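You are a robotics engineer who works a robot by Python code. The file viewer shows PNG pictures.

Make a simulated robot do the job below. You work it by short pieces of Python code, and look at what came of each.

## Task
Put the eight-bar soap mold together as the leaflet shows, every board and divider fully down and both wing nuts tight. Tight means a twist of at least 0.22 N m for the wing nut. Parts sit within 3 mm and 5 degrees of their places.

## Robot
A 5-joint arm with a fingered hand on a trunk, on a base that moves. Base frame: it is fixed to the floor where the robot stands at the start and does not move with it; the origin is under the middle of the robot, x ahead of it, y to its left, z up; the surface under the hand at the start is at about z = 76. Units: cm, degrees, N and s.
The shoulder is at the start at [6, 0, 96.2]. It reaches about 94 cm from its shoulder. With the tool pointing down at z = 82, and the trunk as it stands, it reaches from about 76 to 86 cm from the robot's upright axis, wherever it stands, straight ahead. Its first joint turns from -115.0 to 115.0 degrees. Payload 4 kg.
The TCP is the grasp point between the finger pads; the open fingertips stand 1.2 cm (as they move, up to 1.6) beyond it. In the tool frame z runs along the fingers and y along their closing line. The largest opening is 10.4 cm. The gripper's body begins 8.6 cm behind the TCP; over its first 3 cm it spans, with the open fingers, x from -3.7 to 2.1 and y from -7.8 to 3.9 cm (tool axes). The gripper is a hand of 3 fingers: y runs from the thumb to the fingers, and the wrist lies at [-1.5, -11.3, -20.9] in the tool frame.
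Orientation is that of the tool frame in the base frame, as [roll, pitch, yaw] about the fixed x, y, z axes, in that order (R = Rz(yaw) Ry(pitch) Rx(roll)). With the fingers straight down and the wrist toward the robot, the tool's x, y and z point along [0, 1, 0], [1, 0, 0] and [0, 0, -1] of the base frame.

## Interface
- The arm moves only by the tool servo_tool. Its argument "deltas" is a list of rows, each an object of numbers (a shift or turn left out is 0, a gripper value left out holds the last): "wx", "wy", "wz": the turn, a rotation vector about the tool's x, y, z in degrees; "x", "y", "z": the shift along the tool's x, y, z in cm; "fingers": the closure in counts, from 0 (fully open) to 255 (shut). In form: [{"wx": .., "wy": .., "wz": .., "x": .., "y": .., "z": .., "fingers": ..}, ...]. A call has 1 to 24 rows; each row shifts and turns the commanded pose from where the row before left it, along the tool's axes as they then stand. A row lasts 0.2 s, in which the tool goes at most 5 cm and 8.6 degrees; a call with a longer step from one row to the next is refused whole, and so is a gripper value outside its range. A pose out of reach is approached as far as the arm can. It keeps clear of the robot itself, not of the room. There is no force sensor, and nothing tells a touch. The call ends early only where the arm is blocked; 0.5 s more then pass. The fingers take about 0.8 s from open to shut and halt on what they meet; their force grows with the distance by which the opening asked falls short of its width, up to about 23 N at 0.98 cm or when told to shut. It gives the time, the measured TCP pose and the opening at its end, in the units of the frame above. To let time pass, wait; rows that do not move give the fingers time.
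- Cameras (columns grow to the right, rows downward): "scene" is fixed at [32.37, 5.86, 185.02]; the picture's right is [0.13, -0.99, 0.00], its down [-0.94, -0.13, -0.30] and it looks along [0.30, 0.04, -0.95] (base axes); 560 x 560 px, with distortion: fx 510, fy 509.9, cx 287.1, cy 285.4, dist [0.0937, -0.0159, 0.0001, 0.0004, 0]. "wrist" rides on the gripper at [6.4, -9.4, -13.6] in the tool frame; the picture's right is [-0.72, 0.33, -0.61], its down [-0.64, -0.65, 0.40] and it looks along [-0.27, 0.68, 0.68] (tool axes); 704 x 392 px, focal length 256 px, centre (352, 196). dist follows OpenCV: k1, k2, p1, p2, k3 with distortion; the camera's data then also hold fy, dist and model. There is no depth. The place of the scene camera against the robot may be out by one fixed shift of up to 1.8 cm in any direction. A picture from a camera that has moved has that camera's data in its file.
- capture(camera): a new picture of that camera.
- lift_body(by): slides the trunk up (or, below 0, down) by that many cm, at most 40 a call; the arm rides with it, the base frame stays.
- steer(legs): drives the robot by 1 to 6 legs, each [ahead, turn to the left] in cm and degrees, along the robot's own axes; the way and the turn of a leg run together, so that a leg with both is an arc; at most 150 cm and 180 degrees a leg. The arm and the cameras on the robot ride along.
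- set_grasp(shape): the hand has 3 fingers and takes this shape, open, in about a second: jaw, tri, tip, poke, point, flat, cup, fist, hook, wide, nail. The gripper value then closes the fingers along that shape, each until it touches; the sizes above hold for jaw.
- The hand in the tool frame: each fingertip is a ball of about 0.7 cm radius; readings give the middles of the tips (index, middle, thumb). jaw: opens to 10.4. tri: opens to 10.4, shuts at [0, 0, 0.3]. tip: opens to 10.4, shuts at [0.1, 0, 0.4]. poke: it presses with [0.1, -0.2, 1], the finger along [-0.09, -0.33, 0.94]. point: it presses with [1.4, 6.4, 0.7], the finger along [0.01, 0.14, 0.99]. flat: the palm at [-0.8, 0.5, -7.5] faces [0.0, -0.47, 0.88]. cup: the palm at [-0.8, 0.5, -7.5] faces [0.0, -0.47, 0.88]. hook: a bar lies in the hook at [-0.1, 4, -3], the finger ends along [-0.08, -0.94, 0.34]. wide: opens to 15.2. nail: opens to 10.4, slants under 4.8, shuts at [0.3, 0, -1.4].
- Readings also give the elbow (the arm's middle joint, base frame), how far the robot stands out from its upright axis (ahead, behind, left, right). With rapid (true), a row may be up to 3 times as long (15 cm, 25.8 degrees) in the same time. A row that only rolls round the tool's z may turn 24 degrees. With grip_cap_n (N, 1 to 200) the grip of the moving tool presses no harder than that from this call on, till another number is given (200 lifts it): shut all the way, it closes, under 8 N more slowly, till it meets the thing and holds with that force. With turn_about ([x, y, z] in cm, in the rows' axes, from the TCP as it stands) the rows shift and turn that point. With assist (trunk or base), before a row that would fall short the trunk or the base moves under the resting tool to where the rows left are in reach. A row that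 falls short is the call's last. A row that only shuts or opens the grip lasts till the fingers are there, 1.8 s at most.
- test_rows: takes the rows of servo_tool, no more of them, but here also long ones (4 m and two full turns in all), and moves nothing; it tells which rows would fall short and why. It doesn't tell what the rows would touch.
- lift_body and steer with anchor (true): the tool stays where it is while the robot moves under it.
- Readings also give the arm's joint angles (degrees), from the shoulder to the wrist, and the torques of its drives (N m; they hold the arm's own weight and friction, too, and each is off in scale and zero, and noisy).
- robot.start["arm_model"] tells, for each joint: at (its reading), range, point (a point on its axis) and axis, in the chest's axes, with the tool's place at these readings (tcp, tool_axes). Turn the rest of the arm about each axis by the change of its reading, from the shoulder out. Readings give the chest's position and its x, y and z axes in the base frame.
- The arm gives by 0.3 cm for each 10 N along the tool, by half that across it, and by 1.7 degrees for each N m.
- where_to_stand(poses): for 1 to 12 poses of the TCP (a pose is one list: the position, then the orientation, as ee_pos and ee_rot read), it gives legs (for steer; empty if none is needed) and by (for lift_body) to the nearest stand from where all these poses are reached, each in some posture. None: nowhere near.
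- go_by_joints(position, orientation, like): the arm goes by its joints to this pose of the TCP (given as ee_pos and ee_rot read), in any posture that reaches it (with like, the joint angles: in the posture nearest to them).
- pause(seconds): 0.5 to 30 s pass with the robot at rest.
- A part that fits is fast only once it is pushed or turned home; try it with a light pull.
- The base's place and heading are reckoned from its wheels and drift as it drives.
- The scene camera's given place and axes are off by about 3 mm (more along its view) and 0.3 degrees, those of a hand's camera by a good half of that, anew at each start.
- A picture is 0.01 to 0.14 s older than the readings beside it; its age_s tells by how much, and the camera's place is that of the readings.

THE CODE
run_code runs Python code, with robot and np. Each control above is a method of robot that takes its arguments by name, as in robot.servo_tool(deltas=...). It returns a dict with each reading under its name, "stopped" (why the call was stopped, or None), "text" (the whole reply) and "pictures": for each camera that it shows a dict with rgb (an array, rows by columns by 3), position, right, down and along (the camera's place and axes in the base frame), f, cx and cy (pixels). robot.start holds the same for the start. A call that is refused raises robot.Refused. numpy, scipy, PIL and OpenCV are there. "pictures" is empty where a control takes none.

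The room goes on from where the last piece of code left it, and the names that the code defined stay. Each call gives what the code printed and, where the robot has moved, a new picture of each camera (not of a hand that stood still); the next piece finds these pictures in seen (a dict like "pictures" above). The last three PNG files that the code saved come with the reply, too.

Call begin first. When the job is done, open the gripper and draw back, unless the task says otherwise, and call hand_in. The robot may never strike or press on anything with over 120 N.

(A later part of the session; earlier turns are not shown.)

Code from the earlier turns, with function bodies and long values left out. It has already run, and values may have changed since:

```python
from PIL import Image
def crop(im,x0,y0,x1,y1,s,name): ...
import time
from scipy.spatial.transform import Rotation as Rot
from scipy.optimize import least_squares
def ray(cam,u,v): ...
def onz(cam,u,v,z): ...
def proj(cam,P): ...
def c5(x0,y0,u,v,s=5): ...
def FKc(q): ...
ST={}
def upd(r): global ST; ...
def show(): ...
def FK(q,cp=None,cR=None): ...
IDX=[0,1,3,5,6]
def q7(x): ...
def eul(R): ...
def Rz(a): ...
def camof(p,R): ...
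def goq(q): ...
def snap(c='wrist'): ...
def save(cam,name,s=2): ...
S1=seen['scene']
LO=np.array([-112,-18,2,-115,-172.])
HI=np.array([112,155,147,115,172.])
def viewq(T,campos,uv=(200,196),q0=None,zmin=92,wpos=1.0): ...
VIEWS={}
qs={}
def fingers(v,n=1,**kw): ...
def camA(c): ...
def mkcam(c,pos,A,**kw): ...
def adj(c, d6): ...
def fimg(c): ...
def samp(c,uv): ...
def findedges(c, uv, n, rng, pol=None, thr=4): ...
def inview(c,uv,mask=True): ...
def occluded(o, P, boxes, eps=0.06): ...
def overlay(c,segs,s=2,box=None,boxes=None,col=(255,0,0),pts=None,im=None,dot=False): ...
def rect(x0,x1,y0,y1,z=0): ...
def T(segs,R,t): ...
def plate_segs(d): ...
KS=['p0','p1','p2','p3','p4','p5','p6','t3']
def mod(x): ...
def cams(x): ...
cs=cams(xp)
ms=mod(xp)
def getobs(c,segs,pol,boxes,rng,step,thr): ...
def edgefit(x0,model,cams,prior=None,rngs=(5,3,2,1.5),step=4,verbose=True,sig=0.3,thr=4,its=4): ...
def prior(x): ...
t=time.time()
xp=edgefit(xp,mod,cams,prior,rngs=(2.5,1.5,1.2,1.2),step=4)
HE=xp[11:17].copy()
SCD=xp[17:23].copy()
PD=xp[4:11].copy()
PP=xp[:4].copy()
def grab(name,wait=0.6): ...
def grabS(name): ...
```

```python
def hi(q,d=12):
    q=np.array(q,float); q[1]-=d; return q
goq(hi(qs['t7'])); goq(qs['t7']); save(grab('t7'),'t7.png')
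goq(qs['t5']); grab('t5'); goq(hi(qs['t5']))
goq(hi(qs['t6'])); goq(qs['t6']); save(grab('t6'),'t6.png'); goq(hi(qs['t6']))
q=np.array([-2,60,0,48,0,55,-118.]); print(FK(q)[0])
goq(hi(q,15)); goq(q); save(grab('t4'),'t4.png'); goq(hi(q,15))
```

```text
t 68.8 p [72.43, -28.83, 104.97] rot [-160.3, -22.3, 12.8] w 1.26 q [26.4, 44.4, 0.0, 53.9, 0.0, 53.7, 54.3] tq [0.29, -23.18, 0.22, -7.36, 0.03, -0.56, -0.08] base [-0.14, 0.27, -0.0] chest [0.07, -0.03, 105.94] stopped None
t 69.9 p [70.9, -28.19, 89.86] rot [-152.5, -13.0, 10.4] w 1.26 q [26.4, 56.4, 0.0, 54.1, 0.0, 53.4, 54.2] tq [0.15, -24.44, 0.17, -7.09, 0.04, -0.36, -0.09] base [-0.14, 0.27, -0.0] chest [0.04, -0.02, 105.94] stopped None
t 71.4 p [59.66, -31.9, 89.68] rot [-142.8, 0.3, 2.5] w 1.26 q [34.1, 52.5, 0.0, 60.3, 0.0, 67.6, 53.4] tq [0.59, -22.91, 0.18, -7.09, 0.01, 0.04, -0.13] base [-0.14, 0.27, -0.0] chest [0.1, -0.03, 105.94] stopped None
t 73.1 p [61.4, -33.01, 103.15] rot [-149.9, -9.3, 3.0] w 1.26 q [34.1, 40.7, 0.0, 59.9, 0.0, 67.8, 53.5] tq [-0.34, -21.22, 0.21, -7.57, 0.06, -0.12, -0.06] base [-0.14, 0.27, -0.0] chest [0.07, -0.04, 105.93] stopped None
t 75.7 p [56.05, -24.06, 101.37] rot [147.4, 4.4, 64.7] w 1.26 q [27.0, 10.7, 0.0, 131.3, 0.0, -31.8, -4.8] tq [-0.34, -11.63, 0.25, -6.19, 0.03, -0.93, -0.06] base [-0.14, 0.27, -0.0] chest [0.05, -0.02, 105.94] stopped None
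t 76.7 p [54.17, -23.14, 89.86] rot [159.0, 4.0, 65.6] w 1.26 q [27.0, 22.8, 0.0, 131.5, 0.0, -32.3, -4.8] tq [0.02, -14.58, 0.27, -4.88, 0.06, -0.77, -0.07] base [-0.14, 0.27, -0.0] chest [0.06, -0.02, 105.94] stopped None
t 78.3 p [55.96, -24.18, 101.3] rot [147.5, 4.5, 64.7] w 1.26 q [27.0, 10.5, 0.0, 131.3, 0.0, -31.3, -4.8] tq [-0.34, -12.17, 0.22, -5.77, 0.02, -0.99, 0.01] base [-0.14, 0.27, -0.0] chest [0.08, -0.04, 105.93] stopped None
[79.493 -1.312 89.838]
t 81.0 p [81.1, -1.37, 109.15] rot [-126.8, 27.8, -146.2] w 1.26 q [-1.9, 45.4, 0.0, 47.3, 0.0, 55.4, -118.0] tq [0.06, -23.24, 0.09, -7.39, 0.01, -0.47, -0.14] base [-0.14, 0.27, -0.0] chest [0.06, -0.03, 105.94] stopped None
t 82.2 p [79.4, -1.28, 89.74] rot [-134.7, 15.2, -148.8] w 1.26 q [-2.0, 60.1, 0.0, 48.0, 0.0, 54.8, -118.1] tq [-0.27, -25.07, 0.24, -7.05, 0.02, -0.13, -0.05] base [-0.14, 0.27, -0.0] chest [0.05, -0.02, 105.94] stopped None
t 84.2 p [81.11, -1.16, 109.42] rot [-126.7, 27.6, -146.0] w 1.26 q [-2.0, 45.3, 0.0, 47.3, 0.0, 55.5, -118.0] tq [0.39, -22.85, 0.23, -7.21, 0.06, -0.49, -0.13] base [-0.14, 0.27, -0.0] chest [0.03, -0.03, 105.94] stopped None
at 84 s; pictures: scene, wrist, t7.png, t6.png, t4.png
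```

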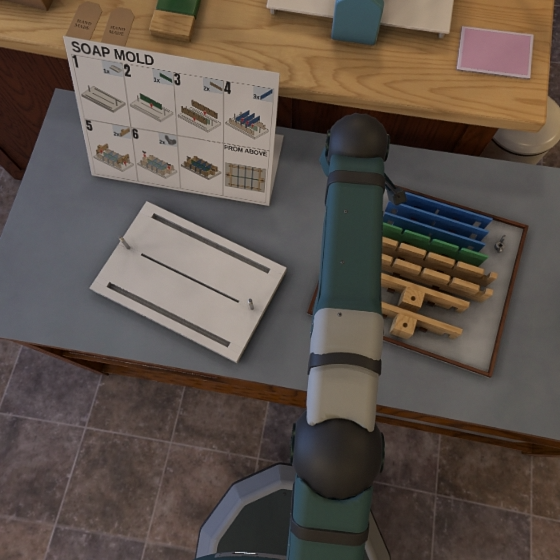

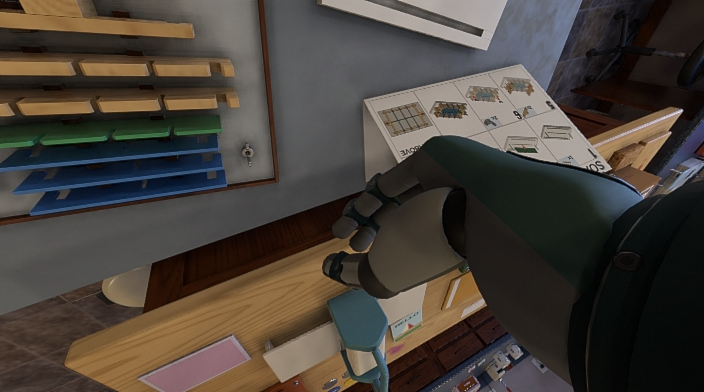

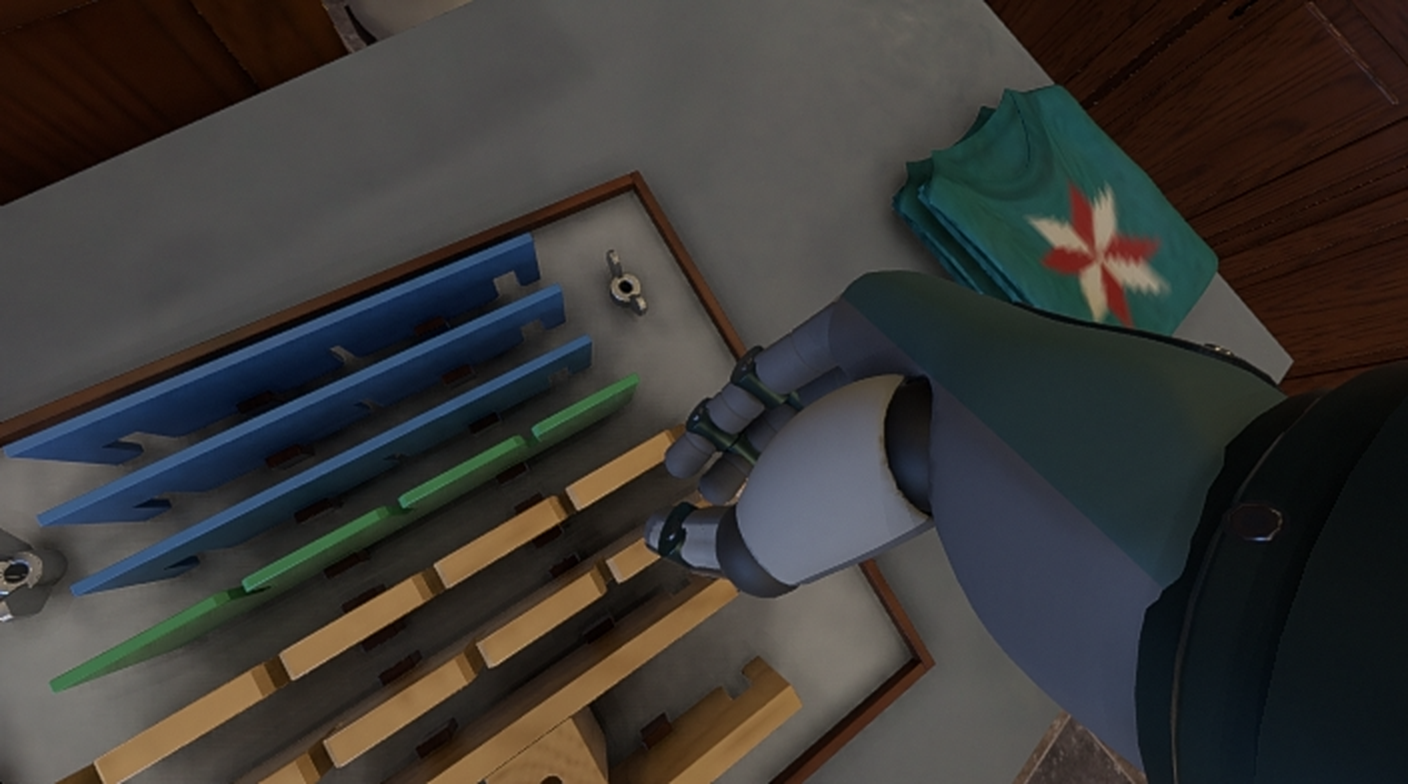

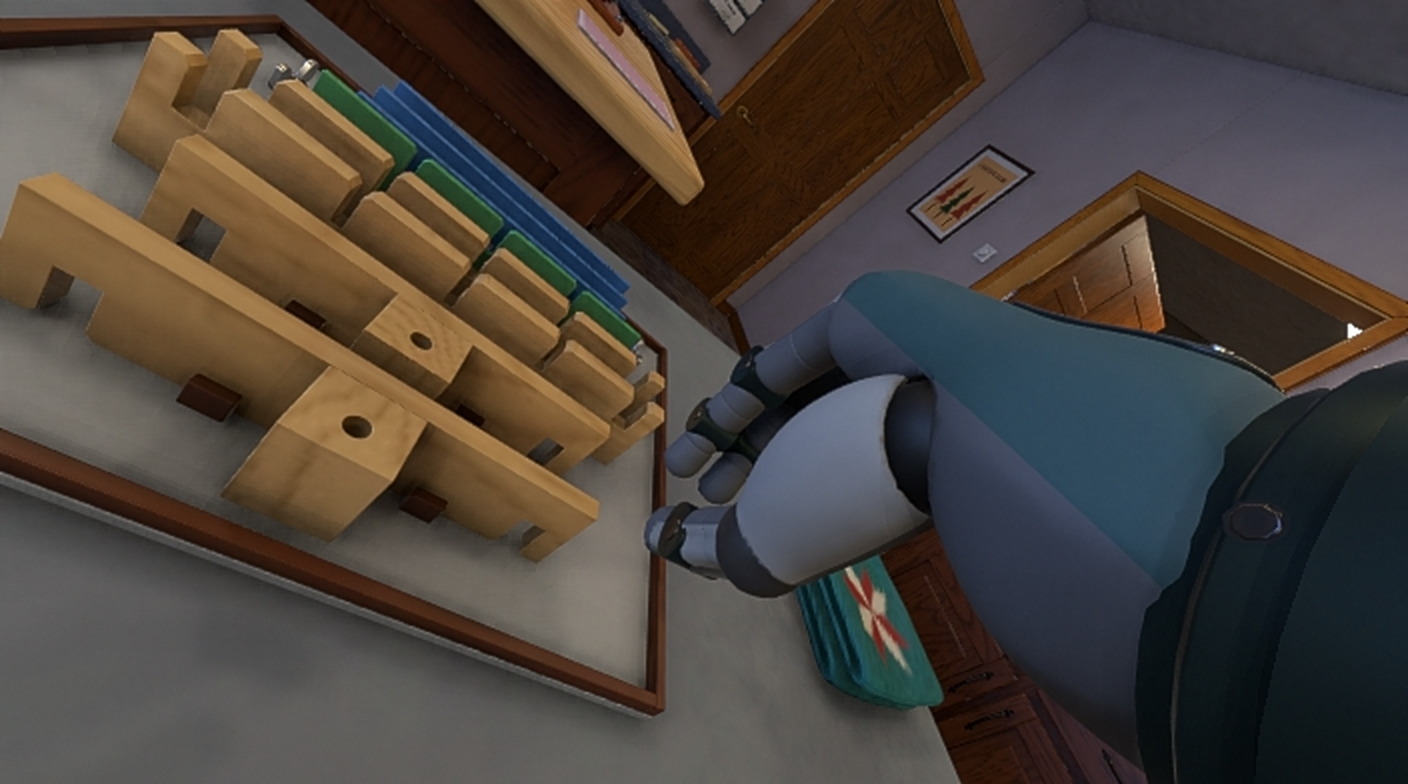

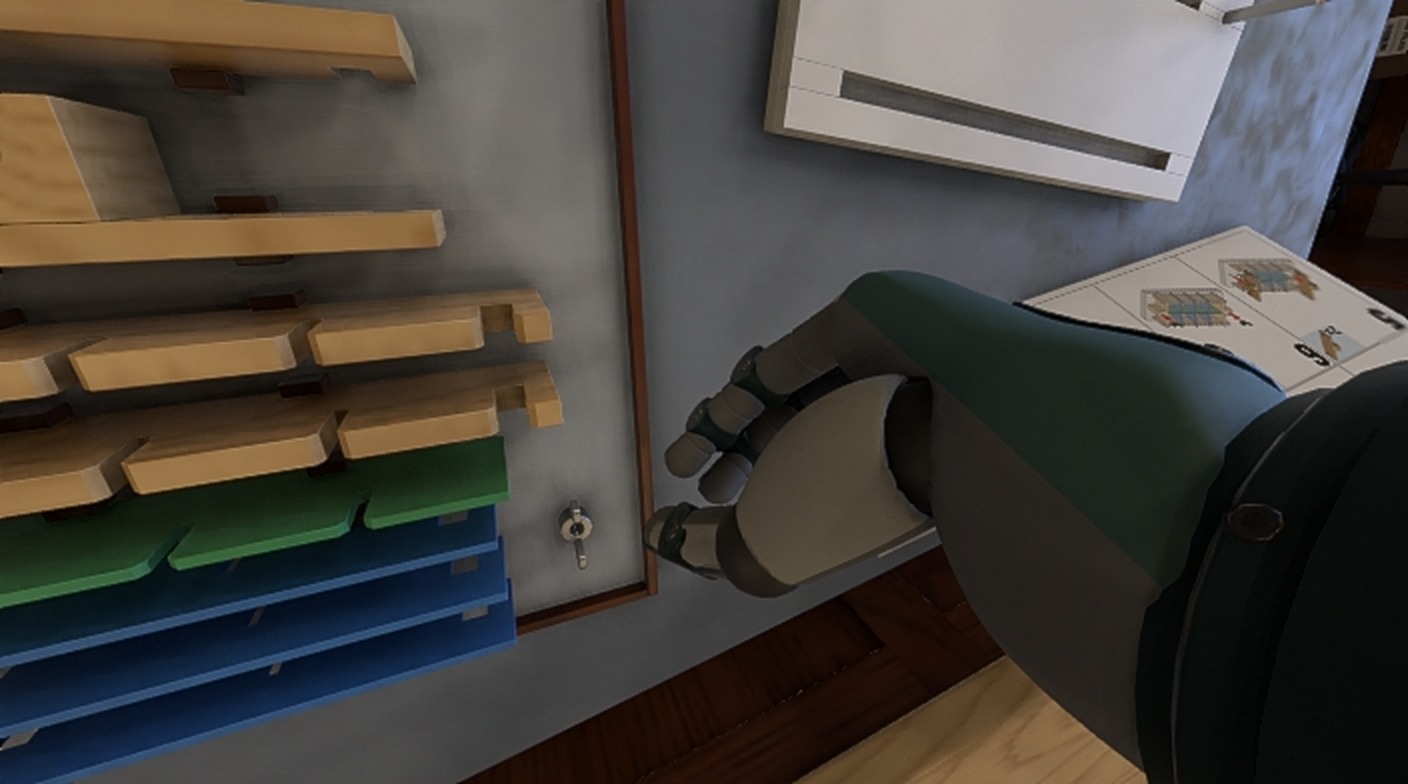

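```python
def C(k): return adj(VIEWS[k],HE)
def tri(*obs,s=2):
    A=np.zeros((3,3)); b=np.zeros(3); rs=[]
    for k,u,v in obs:
        c=C(k) if isinstance(k,str) else k
        o,d=ray(c,(u+0.5)/s-0.5,(v+0.5)/s-0.5); M=np.eye(3)-np.outer(d,d); A+=M; b+=M@o; rs.append((o,M))
    P=np.linalg.solve(A,b); return P,max(np.linalg.norm(M@(P-o)) for o,M in rs)
pts={
'greenL':[('t2',473,550),('t7',55,686),('t4',508,497),('t1',387,83)],
'greenR':[('t7',637,378),('t1',624,428)],
'blue1L':[('t2',407,530),('t7',75,590),('t4',498,546),('t1',430,105)],
'blue1R':[('t2',358,27),('t7',589,340)],
'blue2L':[('t2',335,537),('t7',41,521),('t4',507,598)],
'blue2R':[('t2',278,23),('t7',560,290)],
'blue3L':[('t2',257,546),('t7',9,454),('t4',517,640)],
'blue3R':[('t2',193,18),('t7',530,237)],
'side1L':[('t2',558,599),('t4',561,412),('t1',284,35)],
'side2L':[('t2',638,589),('t4',550,326),('t1',195,37)],
'end1L':[('t4',441,229),('t1',160,148),('t6',188,138)],
'end1R':[('t2',689,44),('t1',506,535),('t6',607,430)],
'end2L':[('t4',399,32),('t6',38,178)],
'end2R':[('t2',811,52),('t1',422,636),('t6',597,511),('t7',797,696)],
'hole1':[('t2',751,282),('t1',309,403),('t6',421,340)],
'hole2':[('t1',144,502),('t6',356,426)],
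'nutL':[('t2',385,586),('t4',576,528),('t7',14,574)],
'trayFL':[('t2',257,684),('t4',657,595),('t1',427,4),('t6',278,16)],
'trayFR':[('t7',637,171),('t6',666,347)],
'trayNR':[('t7',933,663),('t6',662,712)],
}
P3={}
for k,o in pts.items():
    P3[k],e=tri(*o); print(k,P3[k],round(e,2), Rz(-78)@(P3[k]-[75,-18,0]))
print(tri(('p2',265,183),('p6',2*315,2*262),('p4',2*360,2*369)))
print(tri(('p1',531,631),('p2',724,758),('p3',456,498)), tri(('p2',265,183),('p4',2*360,2*369),('t3',2*440,2*354)))
```

```text
greenL [81.265 -7.756 82.299] 0.15 [11.322 -3.999 82.299]
greenR [ 76.034 -31.394  82.158] 0.2 [-12.887  -3.796  82.158]
blue1L [84.185 -9.262 81.107] 0.19 [10.457 -7.167 81.107]
blue1R [ 79.219 -30.827  81.624] 0.02 [-11.67   -6.793  81.624]
blue2L [87.136 -9.896 81.281] 0.18 [ 10.45  -10.186  81.281]
blue2R [ 82.158 -31.455  81.636] 0.0 [-11.673  -9.799  81.636]
blue3L [ 90.239 -10.46   81.099] 0.08 [ 10.543 -13.338  81.099]
blue3R [ 85.249 -32.177  81.582] 0.06 [-11.737 -12.972  81.582]
side1L [78.34  -4.307 82.219] 0.14 [14.089 -0.42  82.219]
side2L [74.608 -3.495 82.174] 0.11 [14.107  3.399 82.174]
end1L [70.19  -6.175 81.249] 0.23 [10.567  7.164 81.249]
end1R [ 65.37  -27.83   81.603] 0.15 [-11.617   7.376  81.603]
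end2L [64.128 -4.865 81.454] 0.11 [10.588 13.365 81.454]
end2R [ 59.476 -26.673  81.468] 0.16 [-11.711  13.382  81.468]
hole1 [ 65.15  -16.563  81.584] 0.13 [-0.642  9.933 81.584]
hole2 [ 59.21  -15.297  81.602] 0.11 [-0.638 16.007 81.602]
nutL [87.756 -5.809 77.5  ] 0.06 [14.577 -9.943 77.5  ]
trayFL [95.416 -2.82  77.313] 0.35 [ 19.093 -16.814  77.313]
trayFR [ 86.773 -41.229  77.804] 0.09 [-20.274 -16.345  77.804]
trayNR [ 51.981 -34.08   77.229] 0.07 [-20.515  19.173  77.229]
(array([59.341, 16.92 , 83.771]), np.float64(0.9967323331116832))
(array([69.665, 46.012, 84.41 ]), np.float64(0.12163790289736784)) (array([59.467, 16.764, 84.402]), np.float64(0.18246290135614077))
at 84 s; pictures: none, as the robot has not moved
```

```python
def extrude(prof,t,skip=()):
    # prof: list of (x,z) closed; thickness along y
    n=len(prof); s=[]
    for i in range(n):
        a,b=prof[i],prof[(i+1)%n]
        for y in (-t/2,t/2): s.append([[a[0],y,a[1]],[b[0],y,b[1]]])
        s.append([[a[0],-t/2,a[1]],[a[0],t/2,a[1]]])
    return s
def board(L,t,H,slots,top=True,ch=0.25,dep=None):
    # z=0 at the top; slots: list of (centre,width)
    dep=H/2 if dep is None else dep
    zo,zb,sg=(0,-H,-1) if top else (-H,0,1)
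    prof=[(-L,zb),(-L,zo)]; boxes=[]; xl=-L
    for c,w in slots:
        prof+=[(c-w/2-ch,zo),(c-w/2,zo+sg*ch*1.5),(c-w/2,zo+sg*dep),(c+w/2,zo+sg*dep),(c+w/2,zo+sg*ch*1.5),(c+w/2+ch,zo)]
        boxes.append(([xl+(ch*0.3 if xl>-L else 0),-t/2,-H],[c-w/2-ch*0.3,t/2,0])); xl=c+w/2
    boxes.append(([xl+ch*0.3,-t/2,-H],[L,t/2,0]))
    zz=sorted([zb,zo+sg*dep]); boxes.append(([-L,-t/2,zz[0]],[L,t/2,zz[1]]))
    prof+=[(L,zo),(L,zb)]
    return extrude(prof,t),boxes
DN=['gL','gt','gH','pitch','sw','ch','sL','st','eo','ew','dep','bL','bH','so','lw','ld','ho','dep2','ch2']
D=dict(gL=12.05,gt=0.42,gH=5.8,pitch=6.08,sw=0.53,ch=0.2,sL=14.7,st=1.1,eo=12.7,ew=1.24,dep=2.5,bL=11.1,bH=5.1,so=9.14,lw=1.9,ld=3.9,ho=2.65,dep2=2.5,ch2=0.2)
def part(kind,D):
    p=D['pitch']
    if kind=='g': s,b=board(D['gL'],D['gt'],D['gH'],[(-p,D['sw']),(0,D['sw']),(p,D['sw'])],True,D['ch'],D['dep'])
    if kind=='s': s,b=board(D['sL'],D['st'],D['gH'],[(-D['eo'],D['ew']),(-p,D['sw']),(0,D['sw']),(p,D['sw']),(D['eo'],D['ew'])],True,D['ch'],D['dep'])
    if kind=='b': s,b=board(D['bL'],D['gt'],D['bH'],[(-D['so'],D['ew']),(0,D['sw']),(D['so'],D['ew'])],False,D['ch2'],D['dep2'])
    if kind=='e':
        s,b=board(D['bL'],D['st'],D['bH'],[(-D['so'],D['ew']),(D['so'],D['ew'])],False,D['ch2'],D['dep2'])
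        w,d,H,t=D['lw'],D['ld'],D['bH'],D['st']/2
        for z in (0,-H): s+=[[[-w,t,z],[-w,d,z]],[[-w,d,z],[w,d,z]],[[w,d,z],[w,t,z]]]
        for x in (-w,w):
            for y in (t,d): s.append([[x,y,0],[x,y,-H]])
        b.append(([-w,0,-H],[w,d,0]))
    return np.array(s,float),b
NAMES=['e2','e1','s2','s1','g','b1','b2','b3']
TR=Rz(77.6)
offs=dict(e2=13.37,e1=7.27,s2=3.55,s1=-0.25,g=-3.9,b1=-6.98,b2=-10.0,b3=-13.1)
def init(n):
    c=Rz(78)@np.array([-0.6,offs[n],0])+[75,-18,0]
    return [c[0],c[1],77.5]
TK=['t1','t2','t3','t4','t5','t6','t7']
nD=len(DN)
def unpack(x):
    Dd=dict(zip(DN,x[:nD])); zf=x[nD]; poses=x[nD+1:nD+25].reshape(8,3); return Dd,zf,poses
def modT(x):
    Dd,zf,poses=unpack(x); S=[];B=[]; cache={k:part(k,Dd) for k in 'gsbe'}
    for n,(px,py,a) in zip(NAMES,poses):
        s,b=cache[n[0]]; R=Rz(a); t=np.array([px,py,zf+(Dd['gH'] if n[0] in 'gs' else Dd['bH'])])
        S.append(T(s,R,t)); B+=[(R,t,lo,hi_) for lo,hi_ in b]
    S=np.concatenate(S); return [(S,np.zeros(len(S)),B)]*(len(TK)+1)
def camsT(x):
    v=x[nD+25:].reshape(-1,6); return [adj(VIEWS[k],HE+v[i]) for i,k in enumerate(TK)]+[adj(S1,SCD+v[-1])]
xt0=np.r_[[D[k] for k in DN],76.45,np.ravel([init(n) for n in NAMES]),np.zeros(6*len(TK)+6)]
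def priorT(x):
    v=x[nD+25:].reshape(-1,6)
    return np.r_[(x[:nD+25]-xt0[:nD+25])/0.5,(v[:,:3]/0.06).ravel(),(v[:,3:]/0.12).ravel()]
cs=camsT(xt0); ms=modT(xt0)
overlay(cs[1],ms[1][0],3,box=(60,0,480,330),boxes=ms[1][2]).save('a.png')
overlay(cs[5],ms[5][0],3,box=(0,0,400,330),boxes=ms[5][2]).save('b.png')
```

```text
at 84 s; pictures: a.png, b.png
```

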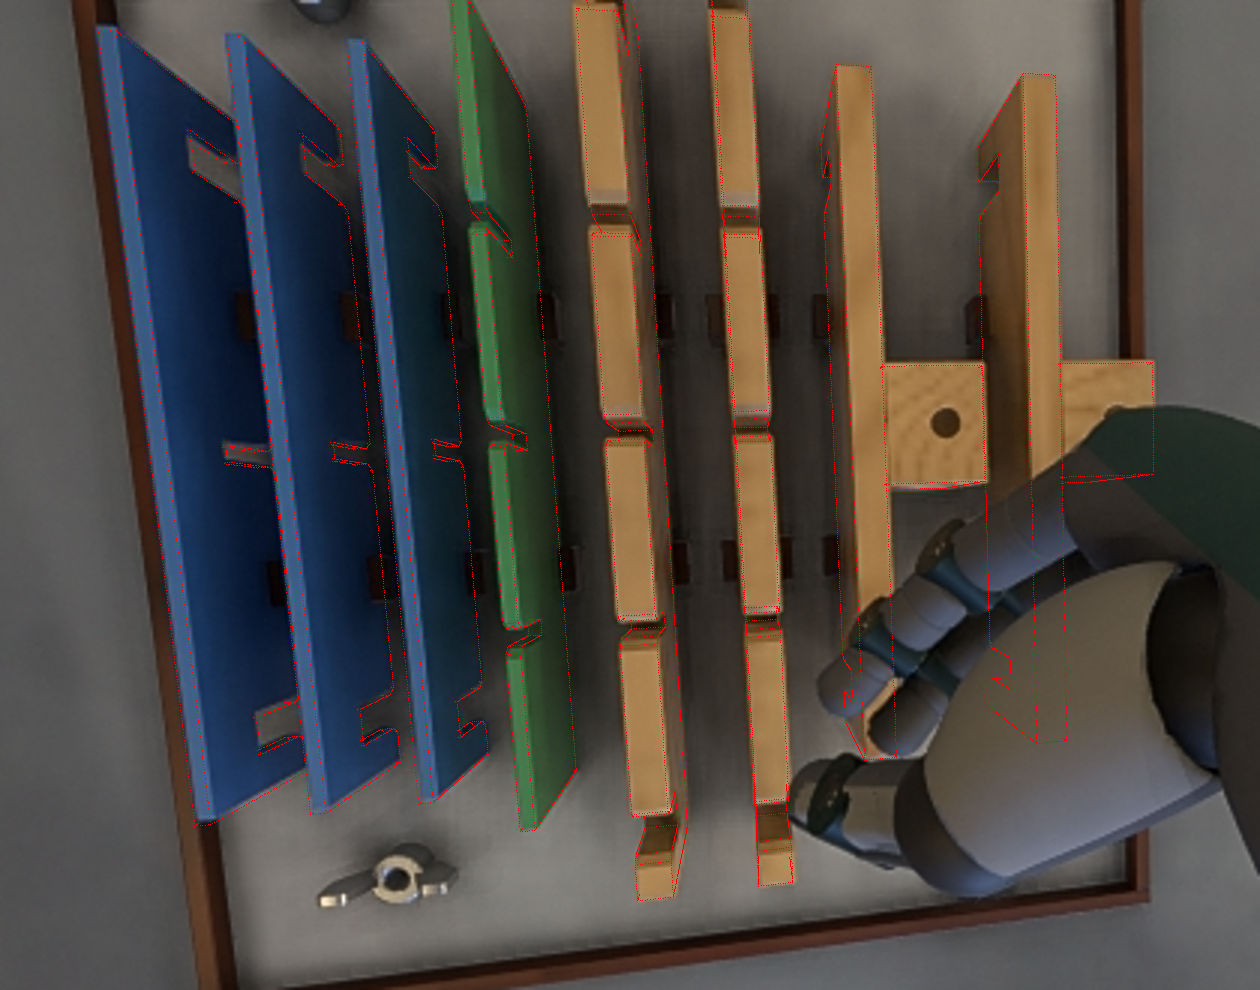

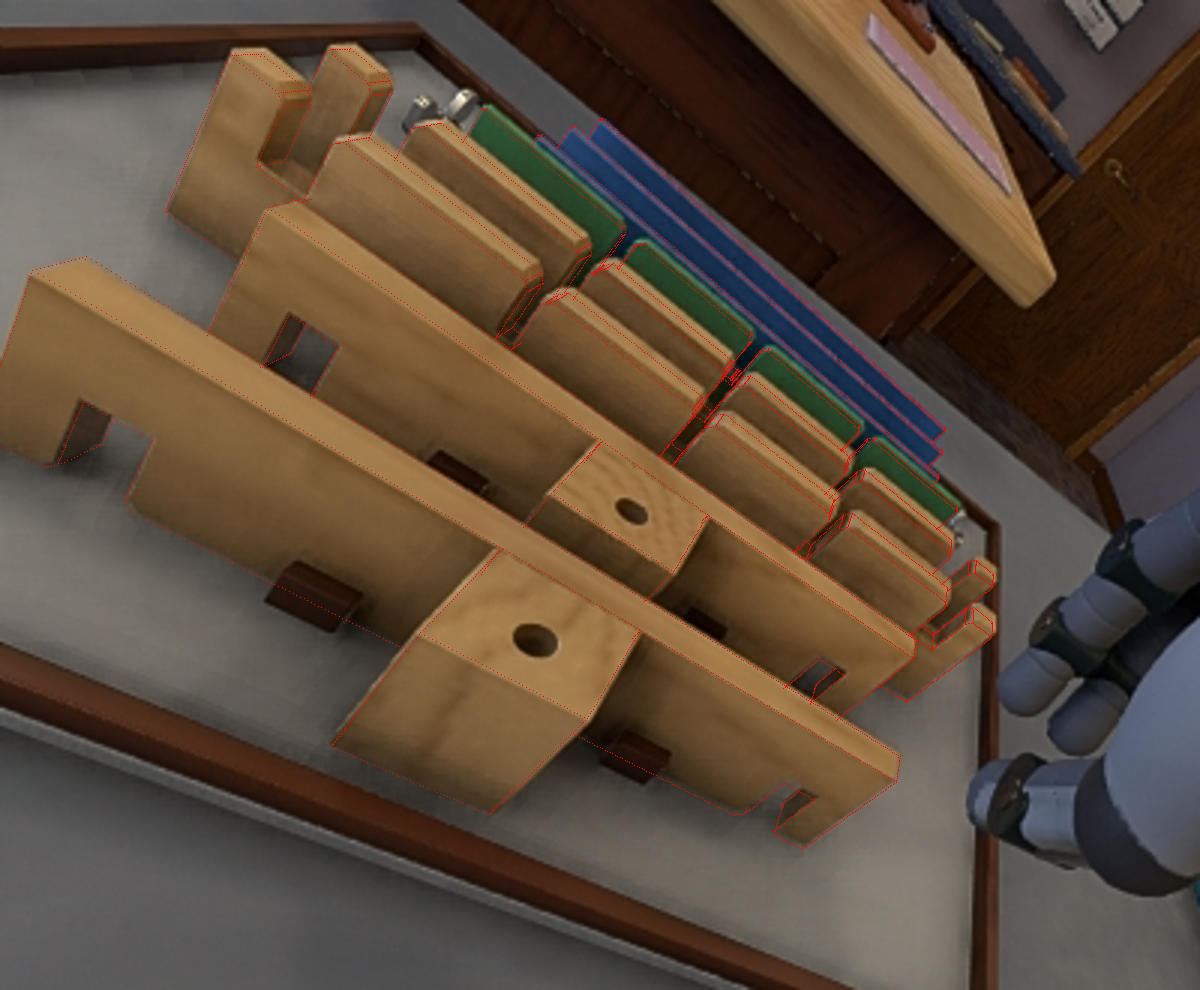

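```python
t=time.time()
xt=edgefit(xt0,modT,camsT,priorT,rngs=(2.5,2,1.5,1.2,1.2),step=4,thr=3)
print(time.time()-t)
Dd,zf,poses=unpack(xt)
print({k:round(v,3) for k,v in Dd.items()},zf); print(edgefit.sd[:nD+1]); print(poses); print(xt[nD+25:].reshape(-1,6))
cs=camsT(xt); ms=modT(xt)
overlay(cs[6],ms[6][0],4,box=(0,100,350,392),boxes=ms[1][2]).save('a.png')
Image.fromarray(VIEWS['t6']['rgb'][10:190,0:200]).resize((1400,1260),Image.BICUBIC).save('b.png')
```

```text
n [1352, 1528, 776, 1539, 1449, 1265, 1538, 750] med [0.13, 0.16, 0.19, 0.12, 0.11, 0.14, 0.11, 0.13]
10.311532020568848
{'gL': np.float64(11.998), 'gt': np.float64(0.485), 'gH': np.float64(5.873), 'pitch': np.float64(6.175), 'sw': np.float64(0.561), 'ch': np.float64(0.168), 'sL': np.float64(14.647), 'st': np.float64(1.185), 'eo': np.float64(12.695), 'ew': np.float64(1.318), 'dep': np.float64(2.486), 'bL': np.float64(11.061), 'bH': np.float64(4.883), 'so': np.float64(9.101), 'lw': np.float64(1.991), 'ld': np.float64(3.972), 'ho': np.float64(2.65), 'dep2': np.float64(2.52), 'ch2': np.float64(0.168)} 76.61067360165896
[0.016 0.002 0.01  0.007 0.006 0.006 0.016 0.002 0.013 0.007 0.016 0.011 0.009 0.01  0.004 0.006 0.5   0.014 0.019 0.041]
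[[ 61.776 -15.787  77.819]
 [ 67.714 -17.068  77.773]
 [ 71.418 -17.874  77.765]
 [ 75.114 -18.676  77.763]
 [ 78.619 -19.436  77.749]
 [ 81.631 -20.093  77.764]
 [ 84.645 -20.751  77.778]
 [ 87.658 -21.406  77.776]]
[[-0.039 -0.096  0.026 -0.022 -0.139  0.203]
 [-0.064 -0.003 -0.024 -0.062  0.128 -0.002]
 [-0.018 -0.052  0.177  0.025  0.083  0.035]
 [-0.095 -0.038 -0.079 -0.122 -0.064  0.049]
 [-0.041  0.035 -0.133 -0.072  0.001 -0.069]
 [-0.026  0.088  0.008  0.016  0.012  0.128]
 [-0.015  0.01  -0.087 -0.191  0.11   0.013]
 [-0.005  0.031 -0.058 -0.031  0.115 -0.062]]
at 84 s; pictures: a.png, b.png
```

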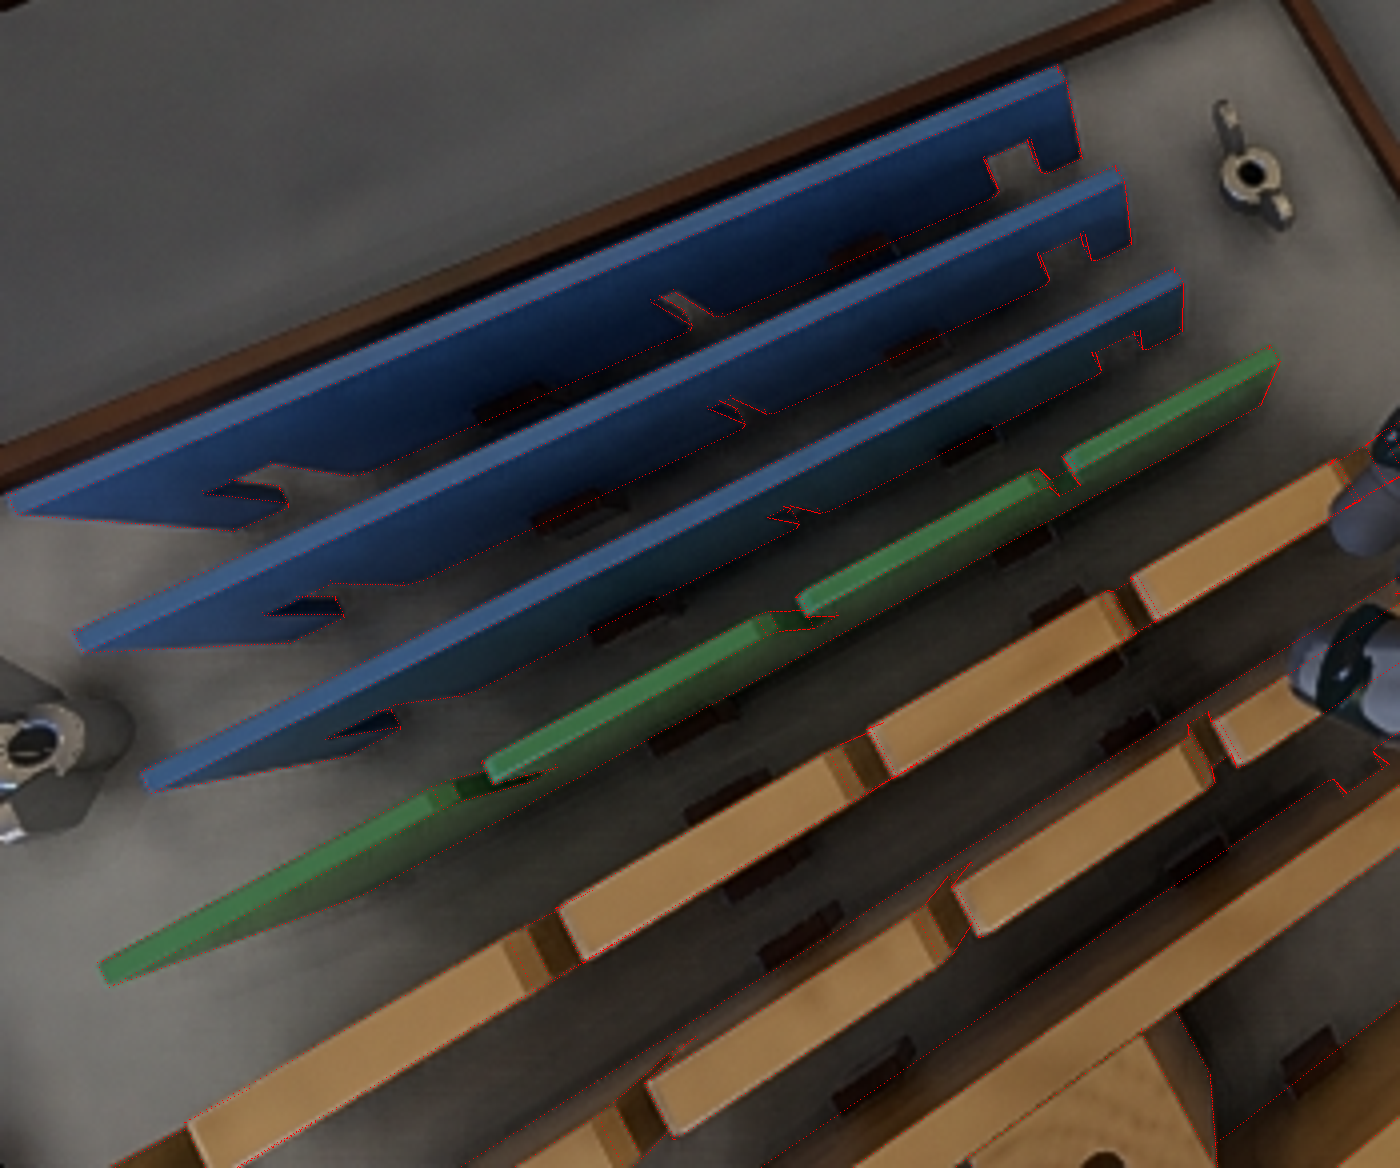

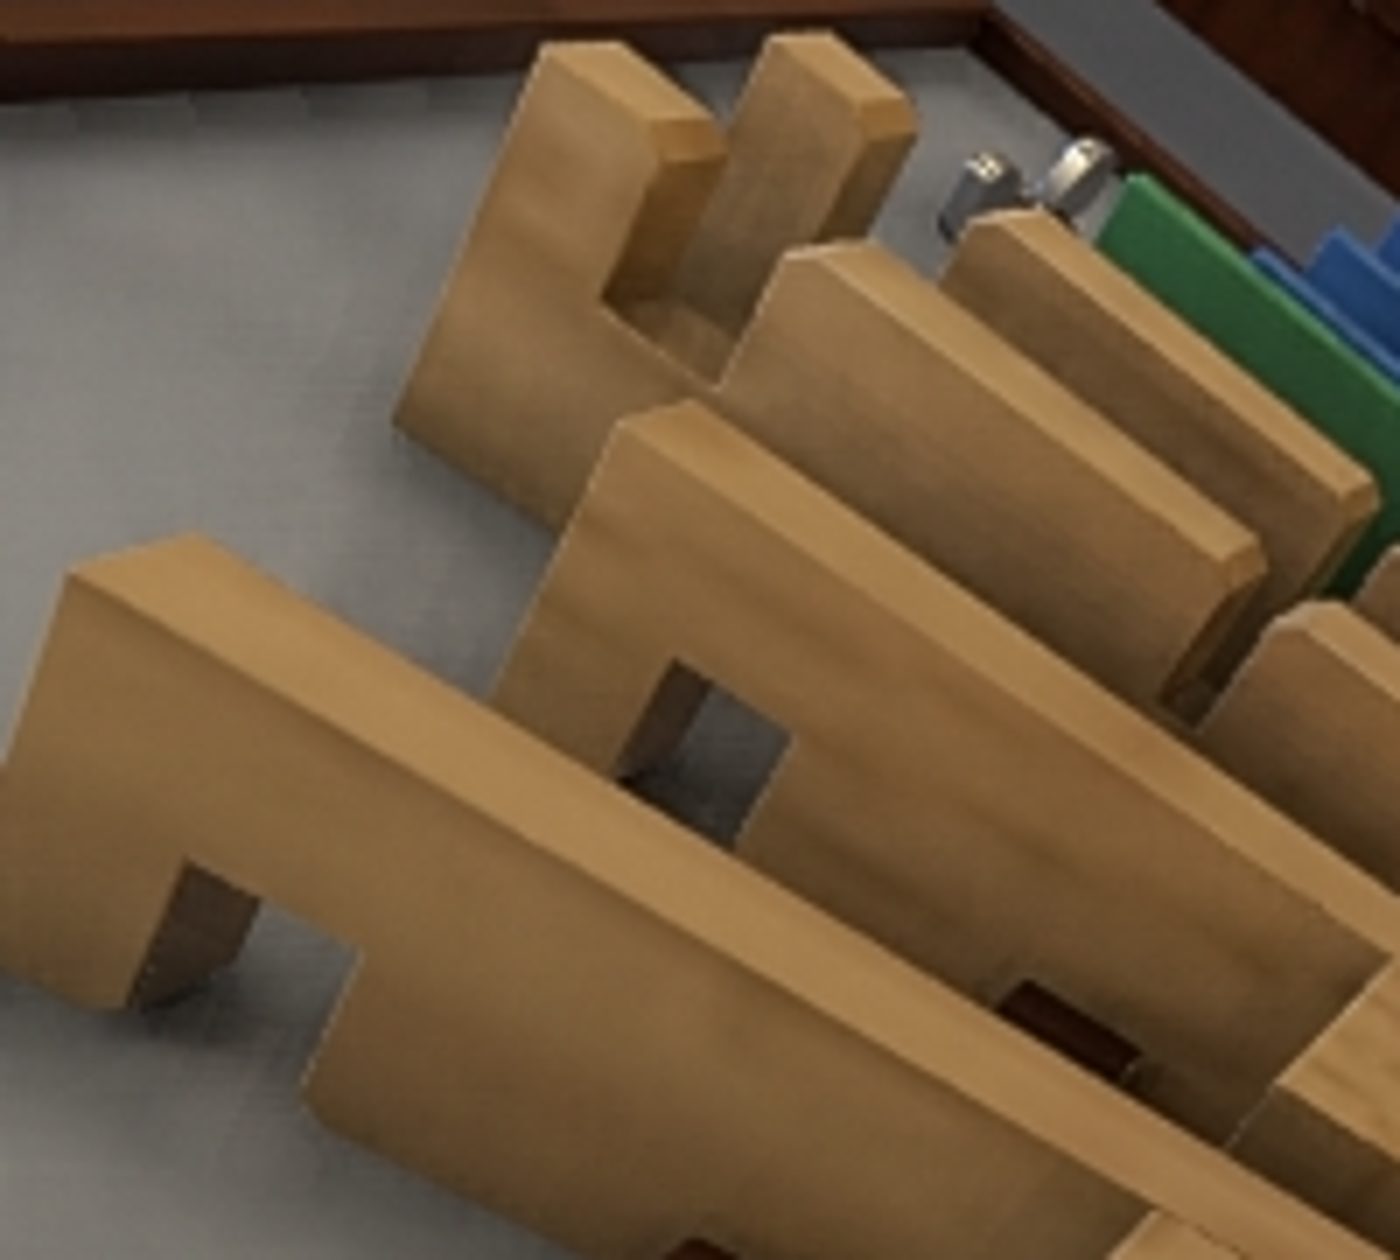

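```python
SC=9.142/9.101
D={k:float(v)*SC for k,v in Dd.items()}; D['ho']=2.67
TP={n:poses[i].copy() for i,n in enumerate(NAMES)}; ZF=float(zf)
CMD={}
def IK(pt,p,vt,v,q0=None,cp=None,cR=None):
    # point pt (tool frame) to p, tool-frame direction vt onto v
    q0=ST['q'] if q0 is None else q0
    pt=np.array(pt,float); vt=np.array(vt,float); v=np.array(v,float)
    def f(x):
        P,R=FK(q7(x),cp,cR); return np.r_[P+R@pt-p,(R@vt-v)*30]
    s=least_squares(f,np.clip(np.array(q0,float)[IDX],LO+.5,HI-.5),bounds=(LO,HI),xtol=1e-10,ftol=1e-12)
    IK.err=np.linalg.norm(s.fun)
    return q7(s.x)
def goq(q,quiet=False):
    q=np.array(q,float); p,R=FK(q)
    r=robot.go_by_joints(position=p.tolist(),orientation=eul(R).tolist(),like=list(map(float,q)))
    upd(r); CMD.update(p=p,R=R,q=q)
    if not quiet: show()
    return r
def rowto(p0,R0,p1,R1):
    d=R0.T@(p1-p0); w=np.degrees(Rot.from_matrix(R0.T@R1).as_rotvec())
    return dict(x=float(d[0]),y=float(d[1]),z=float(d[2]),wx=float(w[0]),wy=float(w[1]),wz=float(w[2]))
def servoq(qs_,quiet=True,**kw):
    # rows through the poses of the given joint lists, relative to the last commanded joints
    p0,R0=FK(CMD['q']); rows=[]
    for q in qs_:
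        p,R=FK(q); rows.append(rowto(p0,R0,p,R)); p0,R0=p,R
    for i in range(0,len(rows),24):
        r=robot.servo_tool(deltas=rows[i:i+24],**kw); upd(r)
        CMD['q']=np.array(qs_[min(i+24,len(rows))-1])
        if r['stopped'] or 'short' in r['text'].lower():
            print('!!',r['stopped'],r['text'][:600]); CMD['q']=ST['q'].copy(); break
    CMD['p'],CMD['R']=FK(CMD['q'])
    if not quiet: show()
    return r
def lag():
    return ST['p']-CMD['p'],np.degrees(Rot.from_matrix(ST['R']@CMD['R'].T).as_rotvec()),(ST['q']-CMD['q'])[IDX]
def line(pt,p1,vt,v1,step=1.0,astep=3,**kw):
    # straight line of the point pt with direction vt turned to v1
    P,R=FK(CMD['q']); pt=np.array(pt,float); vt=np.array(vt,float); p0=P+R@pt; v0=R@vt; v1=np.array(v1,float); p1=np.array(p1,float)
    n=int(max(1,np.ceil(np.linalg.norm(p1-p0)/step),np.ceil(np.degrees(np.arccos(np.clip(v0@v1,-1,1)))/astep)))
    out=[]; q=CMD['q']
    for i in range(1,n+1):
        s=i/n; v=v0*(1-s)+v1*s; q=IK(pt,p0*(1-s)+p1*s,vt,v/np.linalg.norm(v),q); out.append(q)
        assert IK.err<0.02,('unreachable',IK.err,q)
    return servoq(out,**kw)
def shift(d,step=1.0,vt=None,pt=(0,0,0),**kw):
    P,R=FK(CMD['q']); vt=R.T@np.array([0,0,1.]) if vt is None else np.array(vt,float)
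    return line(pt,P+R@np.array(pt,float)+np.array(d,float),vt,R@vt,step,**kw)
goq([-10,0,0,110,0,33,0])
for d in ([0,0,-3],[0.1,0,0],[0.1,0,0],[0.1,0,0],[-0.1,0,0],[-0.1,0,0],[0,0.1,0],[0,0.1,0],[0,-0.1,0],[0,-0.1,0],[0,0,3]):
    r=shift(d); c=grab('x',0.5); print(d,lag(),c['position']-camof(CMD['p'],CMD['R'])['position'])
print(r['text'])
```

```text
t 86.6 p [54.64, 10.07, 110.28] rot [179.7, -0.1, 99.9] w 1.26 q [-10.0, -0.2, 0.0, 110.1, 0.0, 32.7, 0.1] tq [-0.17, -9.83, 0.25, -7.69, 0.02, -0.52, -0.09] base [-0.14, 0.27, -0.0] chest [0.06, -0.02, 105.94] stopped None
[0, 0, -3] (array([-0.036,  0.064,  0.039]), array([ 0.036, -0.193,  0.005]), array([ 0.1  , -0.042,  0.091, -0.249, -0.1  ])) [-0.234  0.114  0.053]
[0.1, 0, 0] (array([ 0.013,  0.064, -0.006]), array([ 0.036, -0.199,  0.025]), array([-0.02 , -0.1  ,  0.071, -0.171, -0.1  ])) [-0.207 -0.02  -0.072]
[0.1, 0, 0] (array([-0.017, -0.026, -0.09 ]), array([-0.062, -0.222,  0.045]), array([ 0.06 , -0.059,  0.152, -0.193, -0.1  ])) [-0.19  -0.023  0.002]
[0.1, 0, 0] (array([-0.037,  0.074,  0.054]), array([-0.062, -0.216,  0.065]), array([ 0.04 , -0.117,  0.033, -0.116, -0.1  ])) [-0.24   0.023  0.048]
[-0.1, 0, 0] (array([-0.016,  0.094,  0.053]), array([-0.062, -0.205,  0.045]), array([ 0.06 , -0.059,  0.052, -0.093, -0.1  ])) [-0.176 -0.013  0.029]
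[-0.1, 0, 0] (array([-0.006, -0.016,  0.069]), array([-0.062, -0.21 ,  0.025]), array([ 0.08 , -0.1  ,  0.071, -0.171, -0.1  ])) [-0.205 -0.07   0.093]
[0, 0.1, 0] (array([-0.066, -0.046,  0.119]), array([ 0.037, -0.193, -0.089]), array([ 0.093, -0.133,  0.009, -0.176, -0.   ])) [-0.186  0.05   0.073]
[0, 0.1, 0] (array([ 0.024, -0.016,  0.019]), array([ 0.135, -0.175, -0.102]), array([ 0.007, -0.067,  0.047, -0.18 ,  0.1  ])) [-0.247  0.06   0.033]
[0, -0.1, 0] (array([-0.106,  0.014,  0.029]), array([ 0.037, -0.193, -0.089]), array([-0.007, -0.033,  0.109, -0.176,  0.   ])) [-0.216  0.14  -0.017]
[0, -0.1, 0] (array([-0.066, -0.006, -0.031]), array([ 0.036, -0.193,  0.025]), array([-0.02 , -0.   ,  0.071, -0.171, -0.1  ])) [-0.195  0.13  -0.087]
[0, 0, 3] (array([ 0.024,  0.124, -0.057]), array([ 0.036, -0.187,  0.025]), array([-0.02 , -0.061,  0.079, -0.218,  0.   ])) [-0.144  0.03   0.039]
clock: 98.0
ee_pos: [54.83, 10.21, 110.31]
ee_rot: [179.8, 0.0, 100.0]
grip_width: 1.26
shape: jaw
fingertips: [[0.67, 1.33, 0.44], [-1.12, 1.37, 0.36], [0.02, -1.35, 0.22]]
joint angles: [-10.0, 0.1, 0.0, 109.9, 0.0, 32.9, 0.0]
joint torques: [0.0, -10.56, 0.24, -7.68, 0.02, -0.54, -0.02]
elbow: [9.65, 0.88, 139.78]
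joints allow a turn about the tool's z of: [0.0, 0.0]
trunk travel left (down, up): [-57.5, 41.5]
robot x, y, heading: [-0.14, 0.27, -0.0]
stands out: [60.3, 28.6, 32.6, 32.6]
chest position: [0.05, -0.02, 105.94]
chest axes: [[1.0, 0.0, 0.0001], [0.0, 1.0, -0.0001], [-0.0001, 0.0001, 1.0]]
at 98 s; pictures: scene, wrist
```

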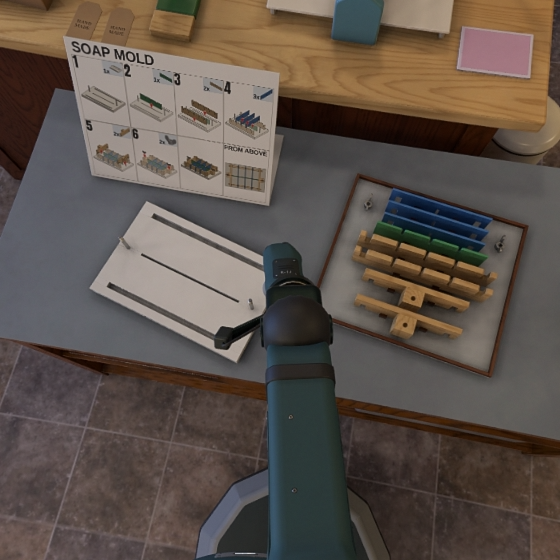

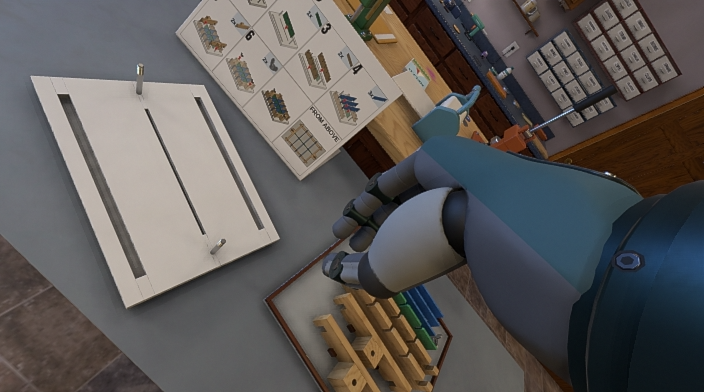

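```python
ps=[];rs=[]
for k,c in VIEWS.items():
    if 'st' in c:
        st=c['st']; ps.append(st['R'].T@(c['position']-st['p'])); rs.append(st['R'].T@camA(c))
CAMP0=np.mean(ps,0); U,_,Vt=np.linalg.svd(np.mean(rs,0)); CAMR0=U@Vt
print(CAMP0,CAMR0.T)
CAMP=CAMP0+CAMR0@HE[:3]; CAMR=CAMR0@Rot.from_rotvec(np.radians(HE[3:])).as_matrix()
def camof(p,R):
    A=R@CAMR
    return dict(position=p+R@CAMP,right=A[:,0],down=A[:,1],along=A[:,2],f=256.3,cx=351.5,cy=195.5)
def toolof(c):
    R=camA(c)@CAMR.T; return c['position']-R@CAMP,R
def plateW():
    s,p=plate_segs(PD); return T(s,Rz(PP[3]),PP[:3]),p
def locate(c,segs,pol,boxes=[],rngs=(3,2,1.2,1.2),sp=0.5,sr=0.5,verbose=False):
    x=edgefit(np.zeros(6),lambda x:[(segs,pol,boxes)],lambda x:[adj(c,x)],lambda x:np.r_[x[:3]/sp,x[3:]/sr],rngs=rngs,step=3,verbose=verbose)
    return adj(c,x)
goq([-22,22,0,105,0,20,-15])
for d in ([0,0,-1],[0.05,0,0],[0.05,0,0],[0.05,0,0],[-0.05,0,0],[-0.05,0,0],[0,0.05,0],[0,0.05,0],[0,-0.05,0],[0,-0.05,0],[0,0,0.05],[0,0,0.05],[0,0,1],[0,0,-1],[0,0,0]):
    r=shift(d); grab('x',0.5); c=locate(C('x'),*plateW()); p,R=toolof(c)
    print(d,p-CMD['p'],np.degrees(Rot.from_matrix(R@CMD['R'].T).as_rotvec()),round(np.median(np.abs(edgefit.rs[0])),3))
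```

```text
[  6.406  -9.368 -13.49 ] [[-0.719  0.326 -0.614]
 [-0.641 -0.653  0.404]
 [-0.269  0.684  0.678]]
t 100.0 p [58.07, 21.65, 95.91] rot [-175.0, 8.1, 124.5] w 1.26 q [-21.9, 22.1, 0.0, 104.9, 0.0, 20.2, -15.0] tq [-0.29, -15.88, 0.25, -6.94, 0.02, -0.58, -0.01] base [-0.14, 0.27, -0.0] chest [0.06, -0.01, 105.94] stopped None
[0, 0, -1] [ 0.037 -0.072  0.077] [ 0.037  0.154 -0.284] 0.112
[0.05, 0, 0] [ 0.013 -0.065  0.073] [ 0.038  0.152 -0.265] 0.106
[0.05, 0, 0] [-0.036 -0.063  0.074] [ 0.033  0.158 -0.246] 0.104
[0.05, 0, 0] [ 0.007 -0.066  0.048] [ 0.062  0.123 -0.23 ] 0.11
[-0.05, 0, 0] [ 0.062 -0.056  0.046] [ 0.058  0.127 -0.251] 0.107
[-0.05, 0, 0] [ 0.02  -0.046  0.048] [ 0.045  0.146 -0.262] 0.111
[0, 0.05, 0] [ 0.023 -0.095  0.048] [ 0.035  0.162 -0.313] 0.11
[0, 0.05, 0] [ 0.021 -0.143  0.049] [ 0.03   0.154 -0.358] 0.109
[0, -0.05, 0] [ 0.022 -0.093  0.049] [ 0.032  0.158 -0.31 ] 0.109
[0, -0.05, 0] [ 0.023 -0.047  0.048] [ 0.041  0.154 -0.263] 0.109
[0, 0, 0.05] [ 0.023 -0.047  0.078] [ 0.066  0.132 -0.266] 0.107
[0, 0, 0.05] [ 0.022 -0.05   0.02 ] [ 0.07   0.138 -0.263] 0.112
[0, 0, 1] [ 0.048 -0.095  0.109] [ 0.083  0.114 -0.27 ] 0.111
[0, 0, -1] [ 0.06  -0.066  0.083] [ 0.038  0.159 -0.264] 0.113
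[0, 0, 0] [ 0.037 -0.062  0.103] [ 0.036  0.147 -0.268] 0.113
at 113 s; pictures: scene, wrist
```

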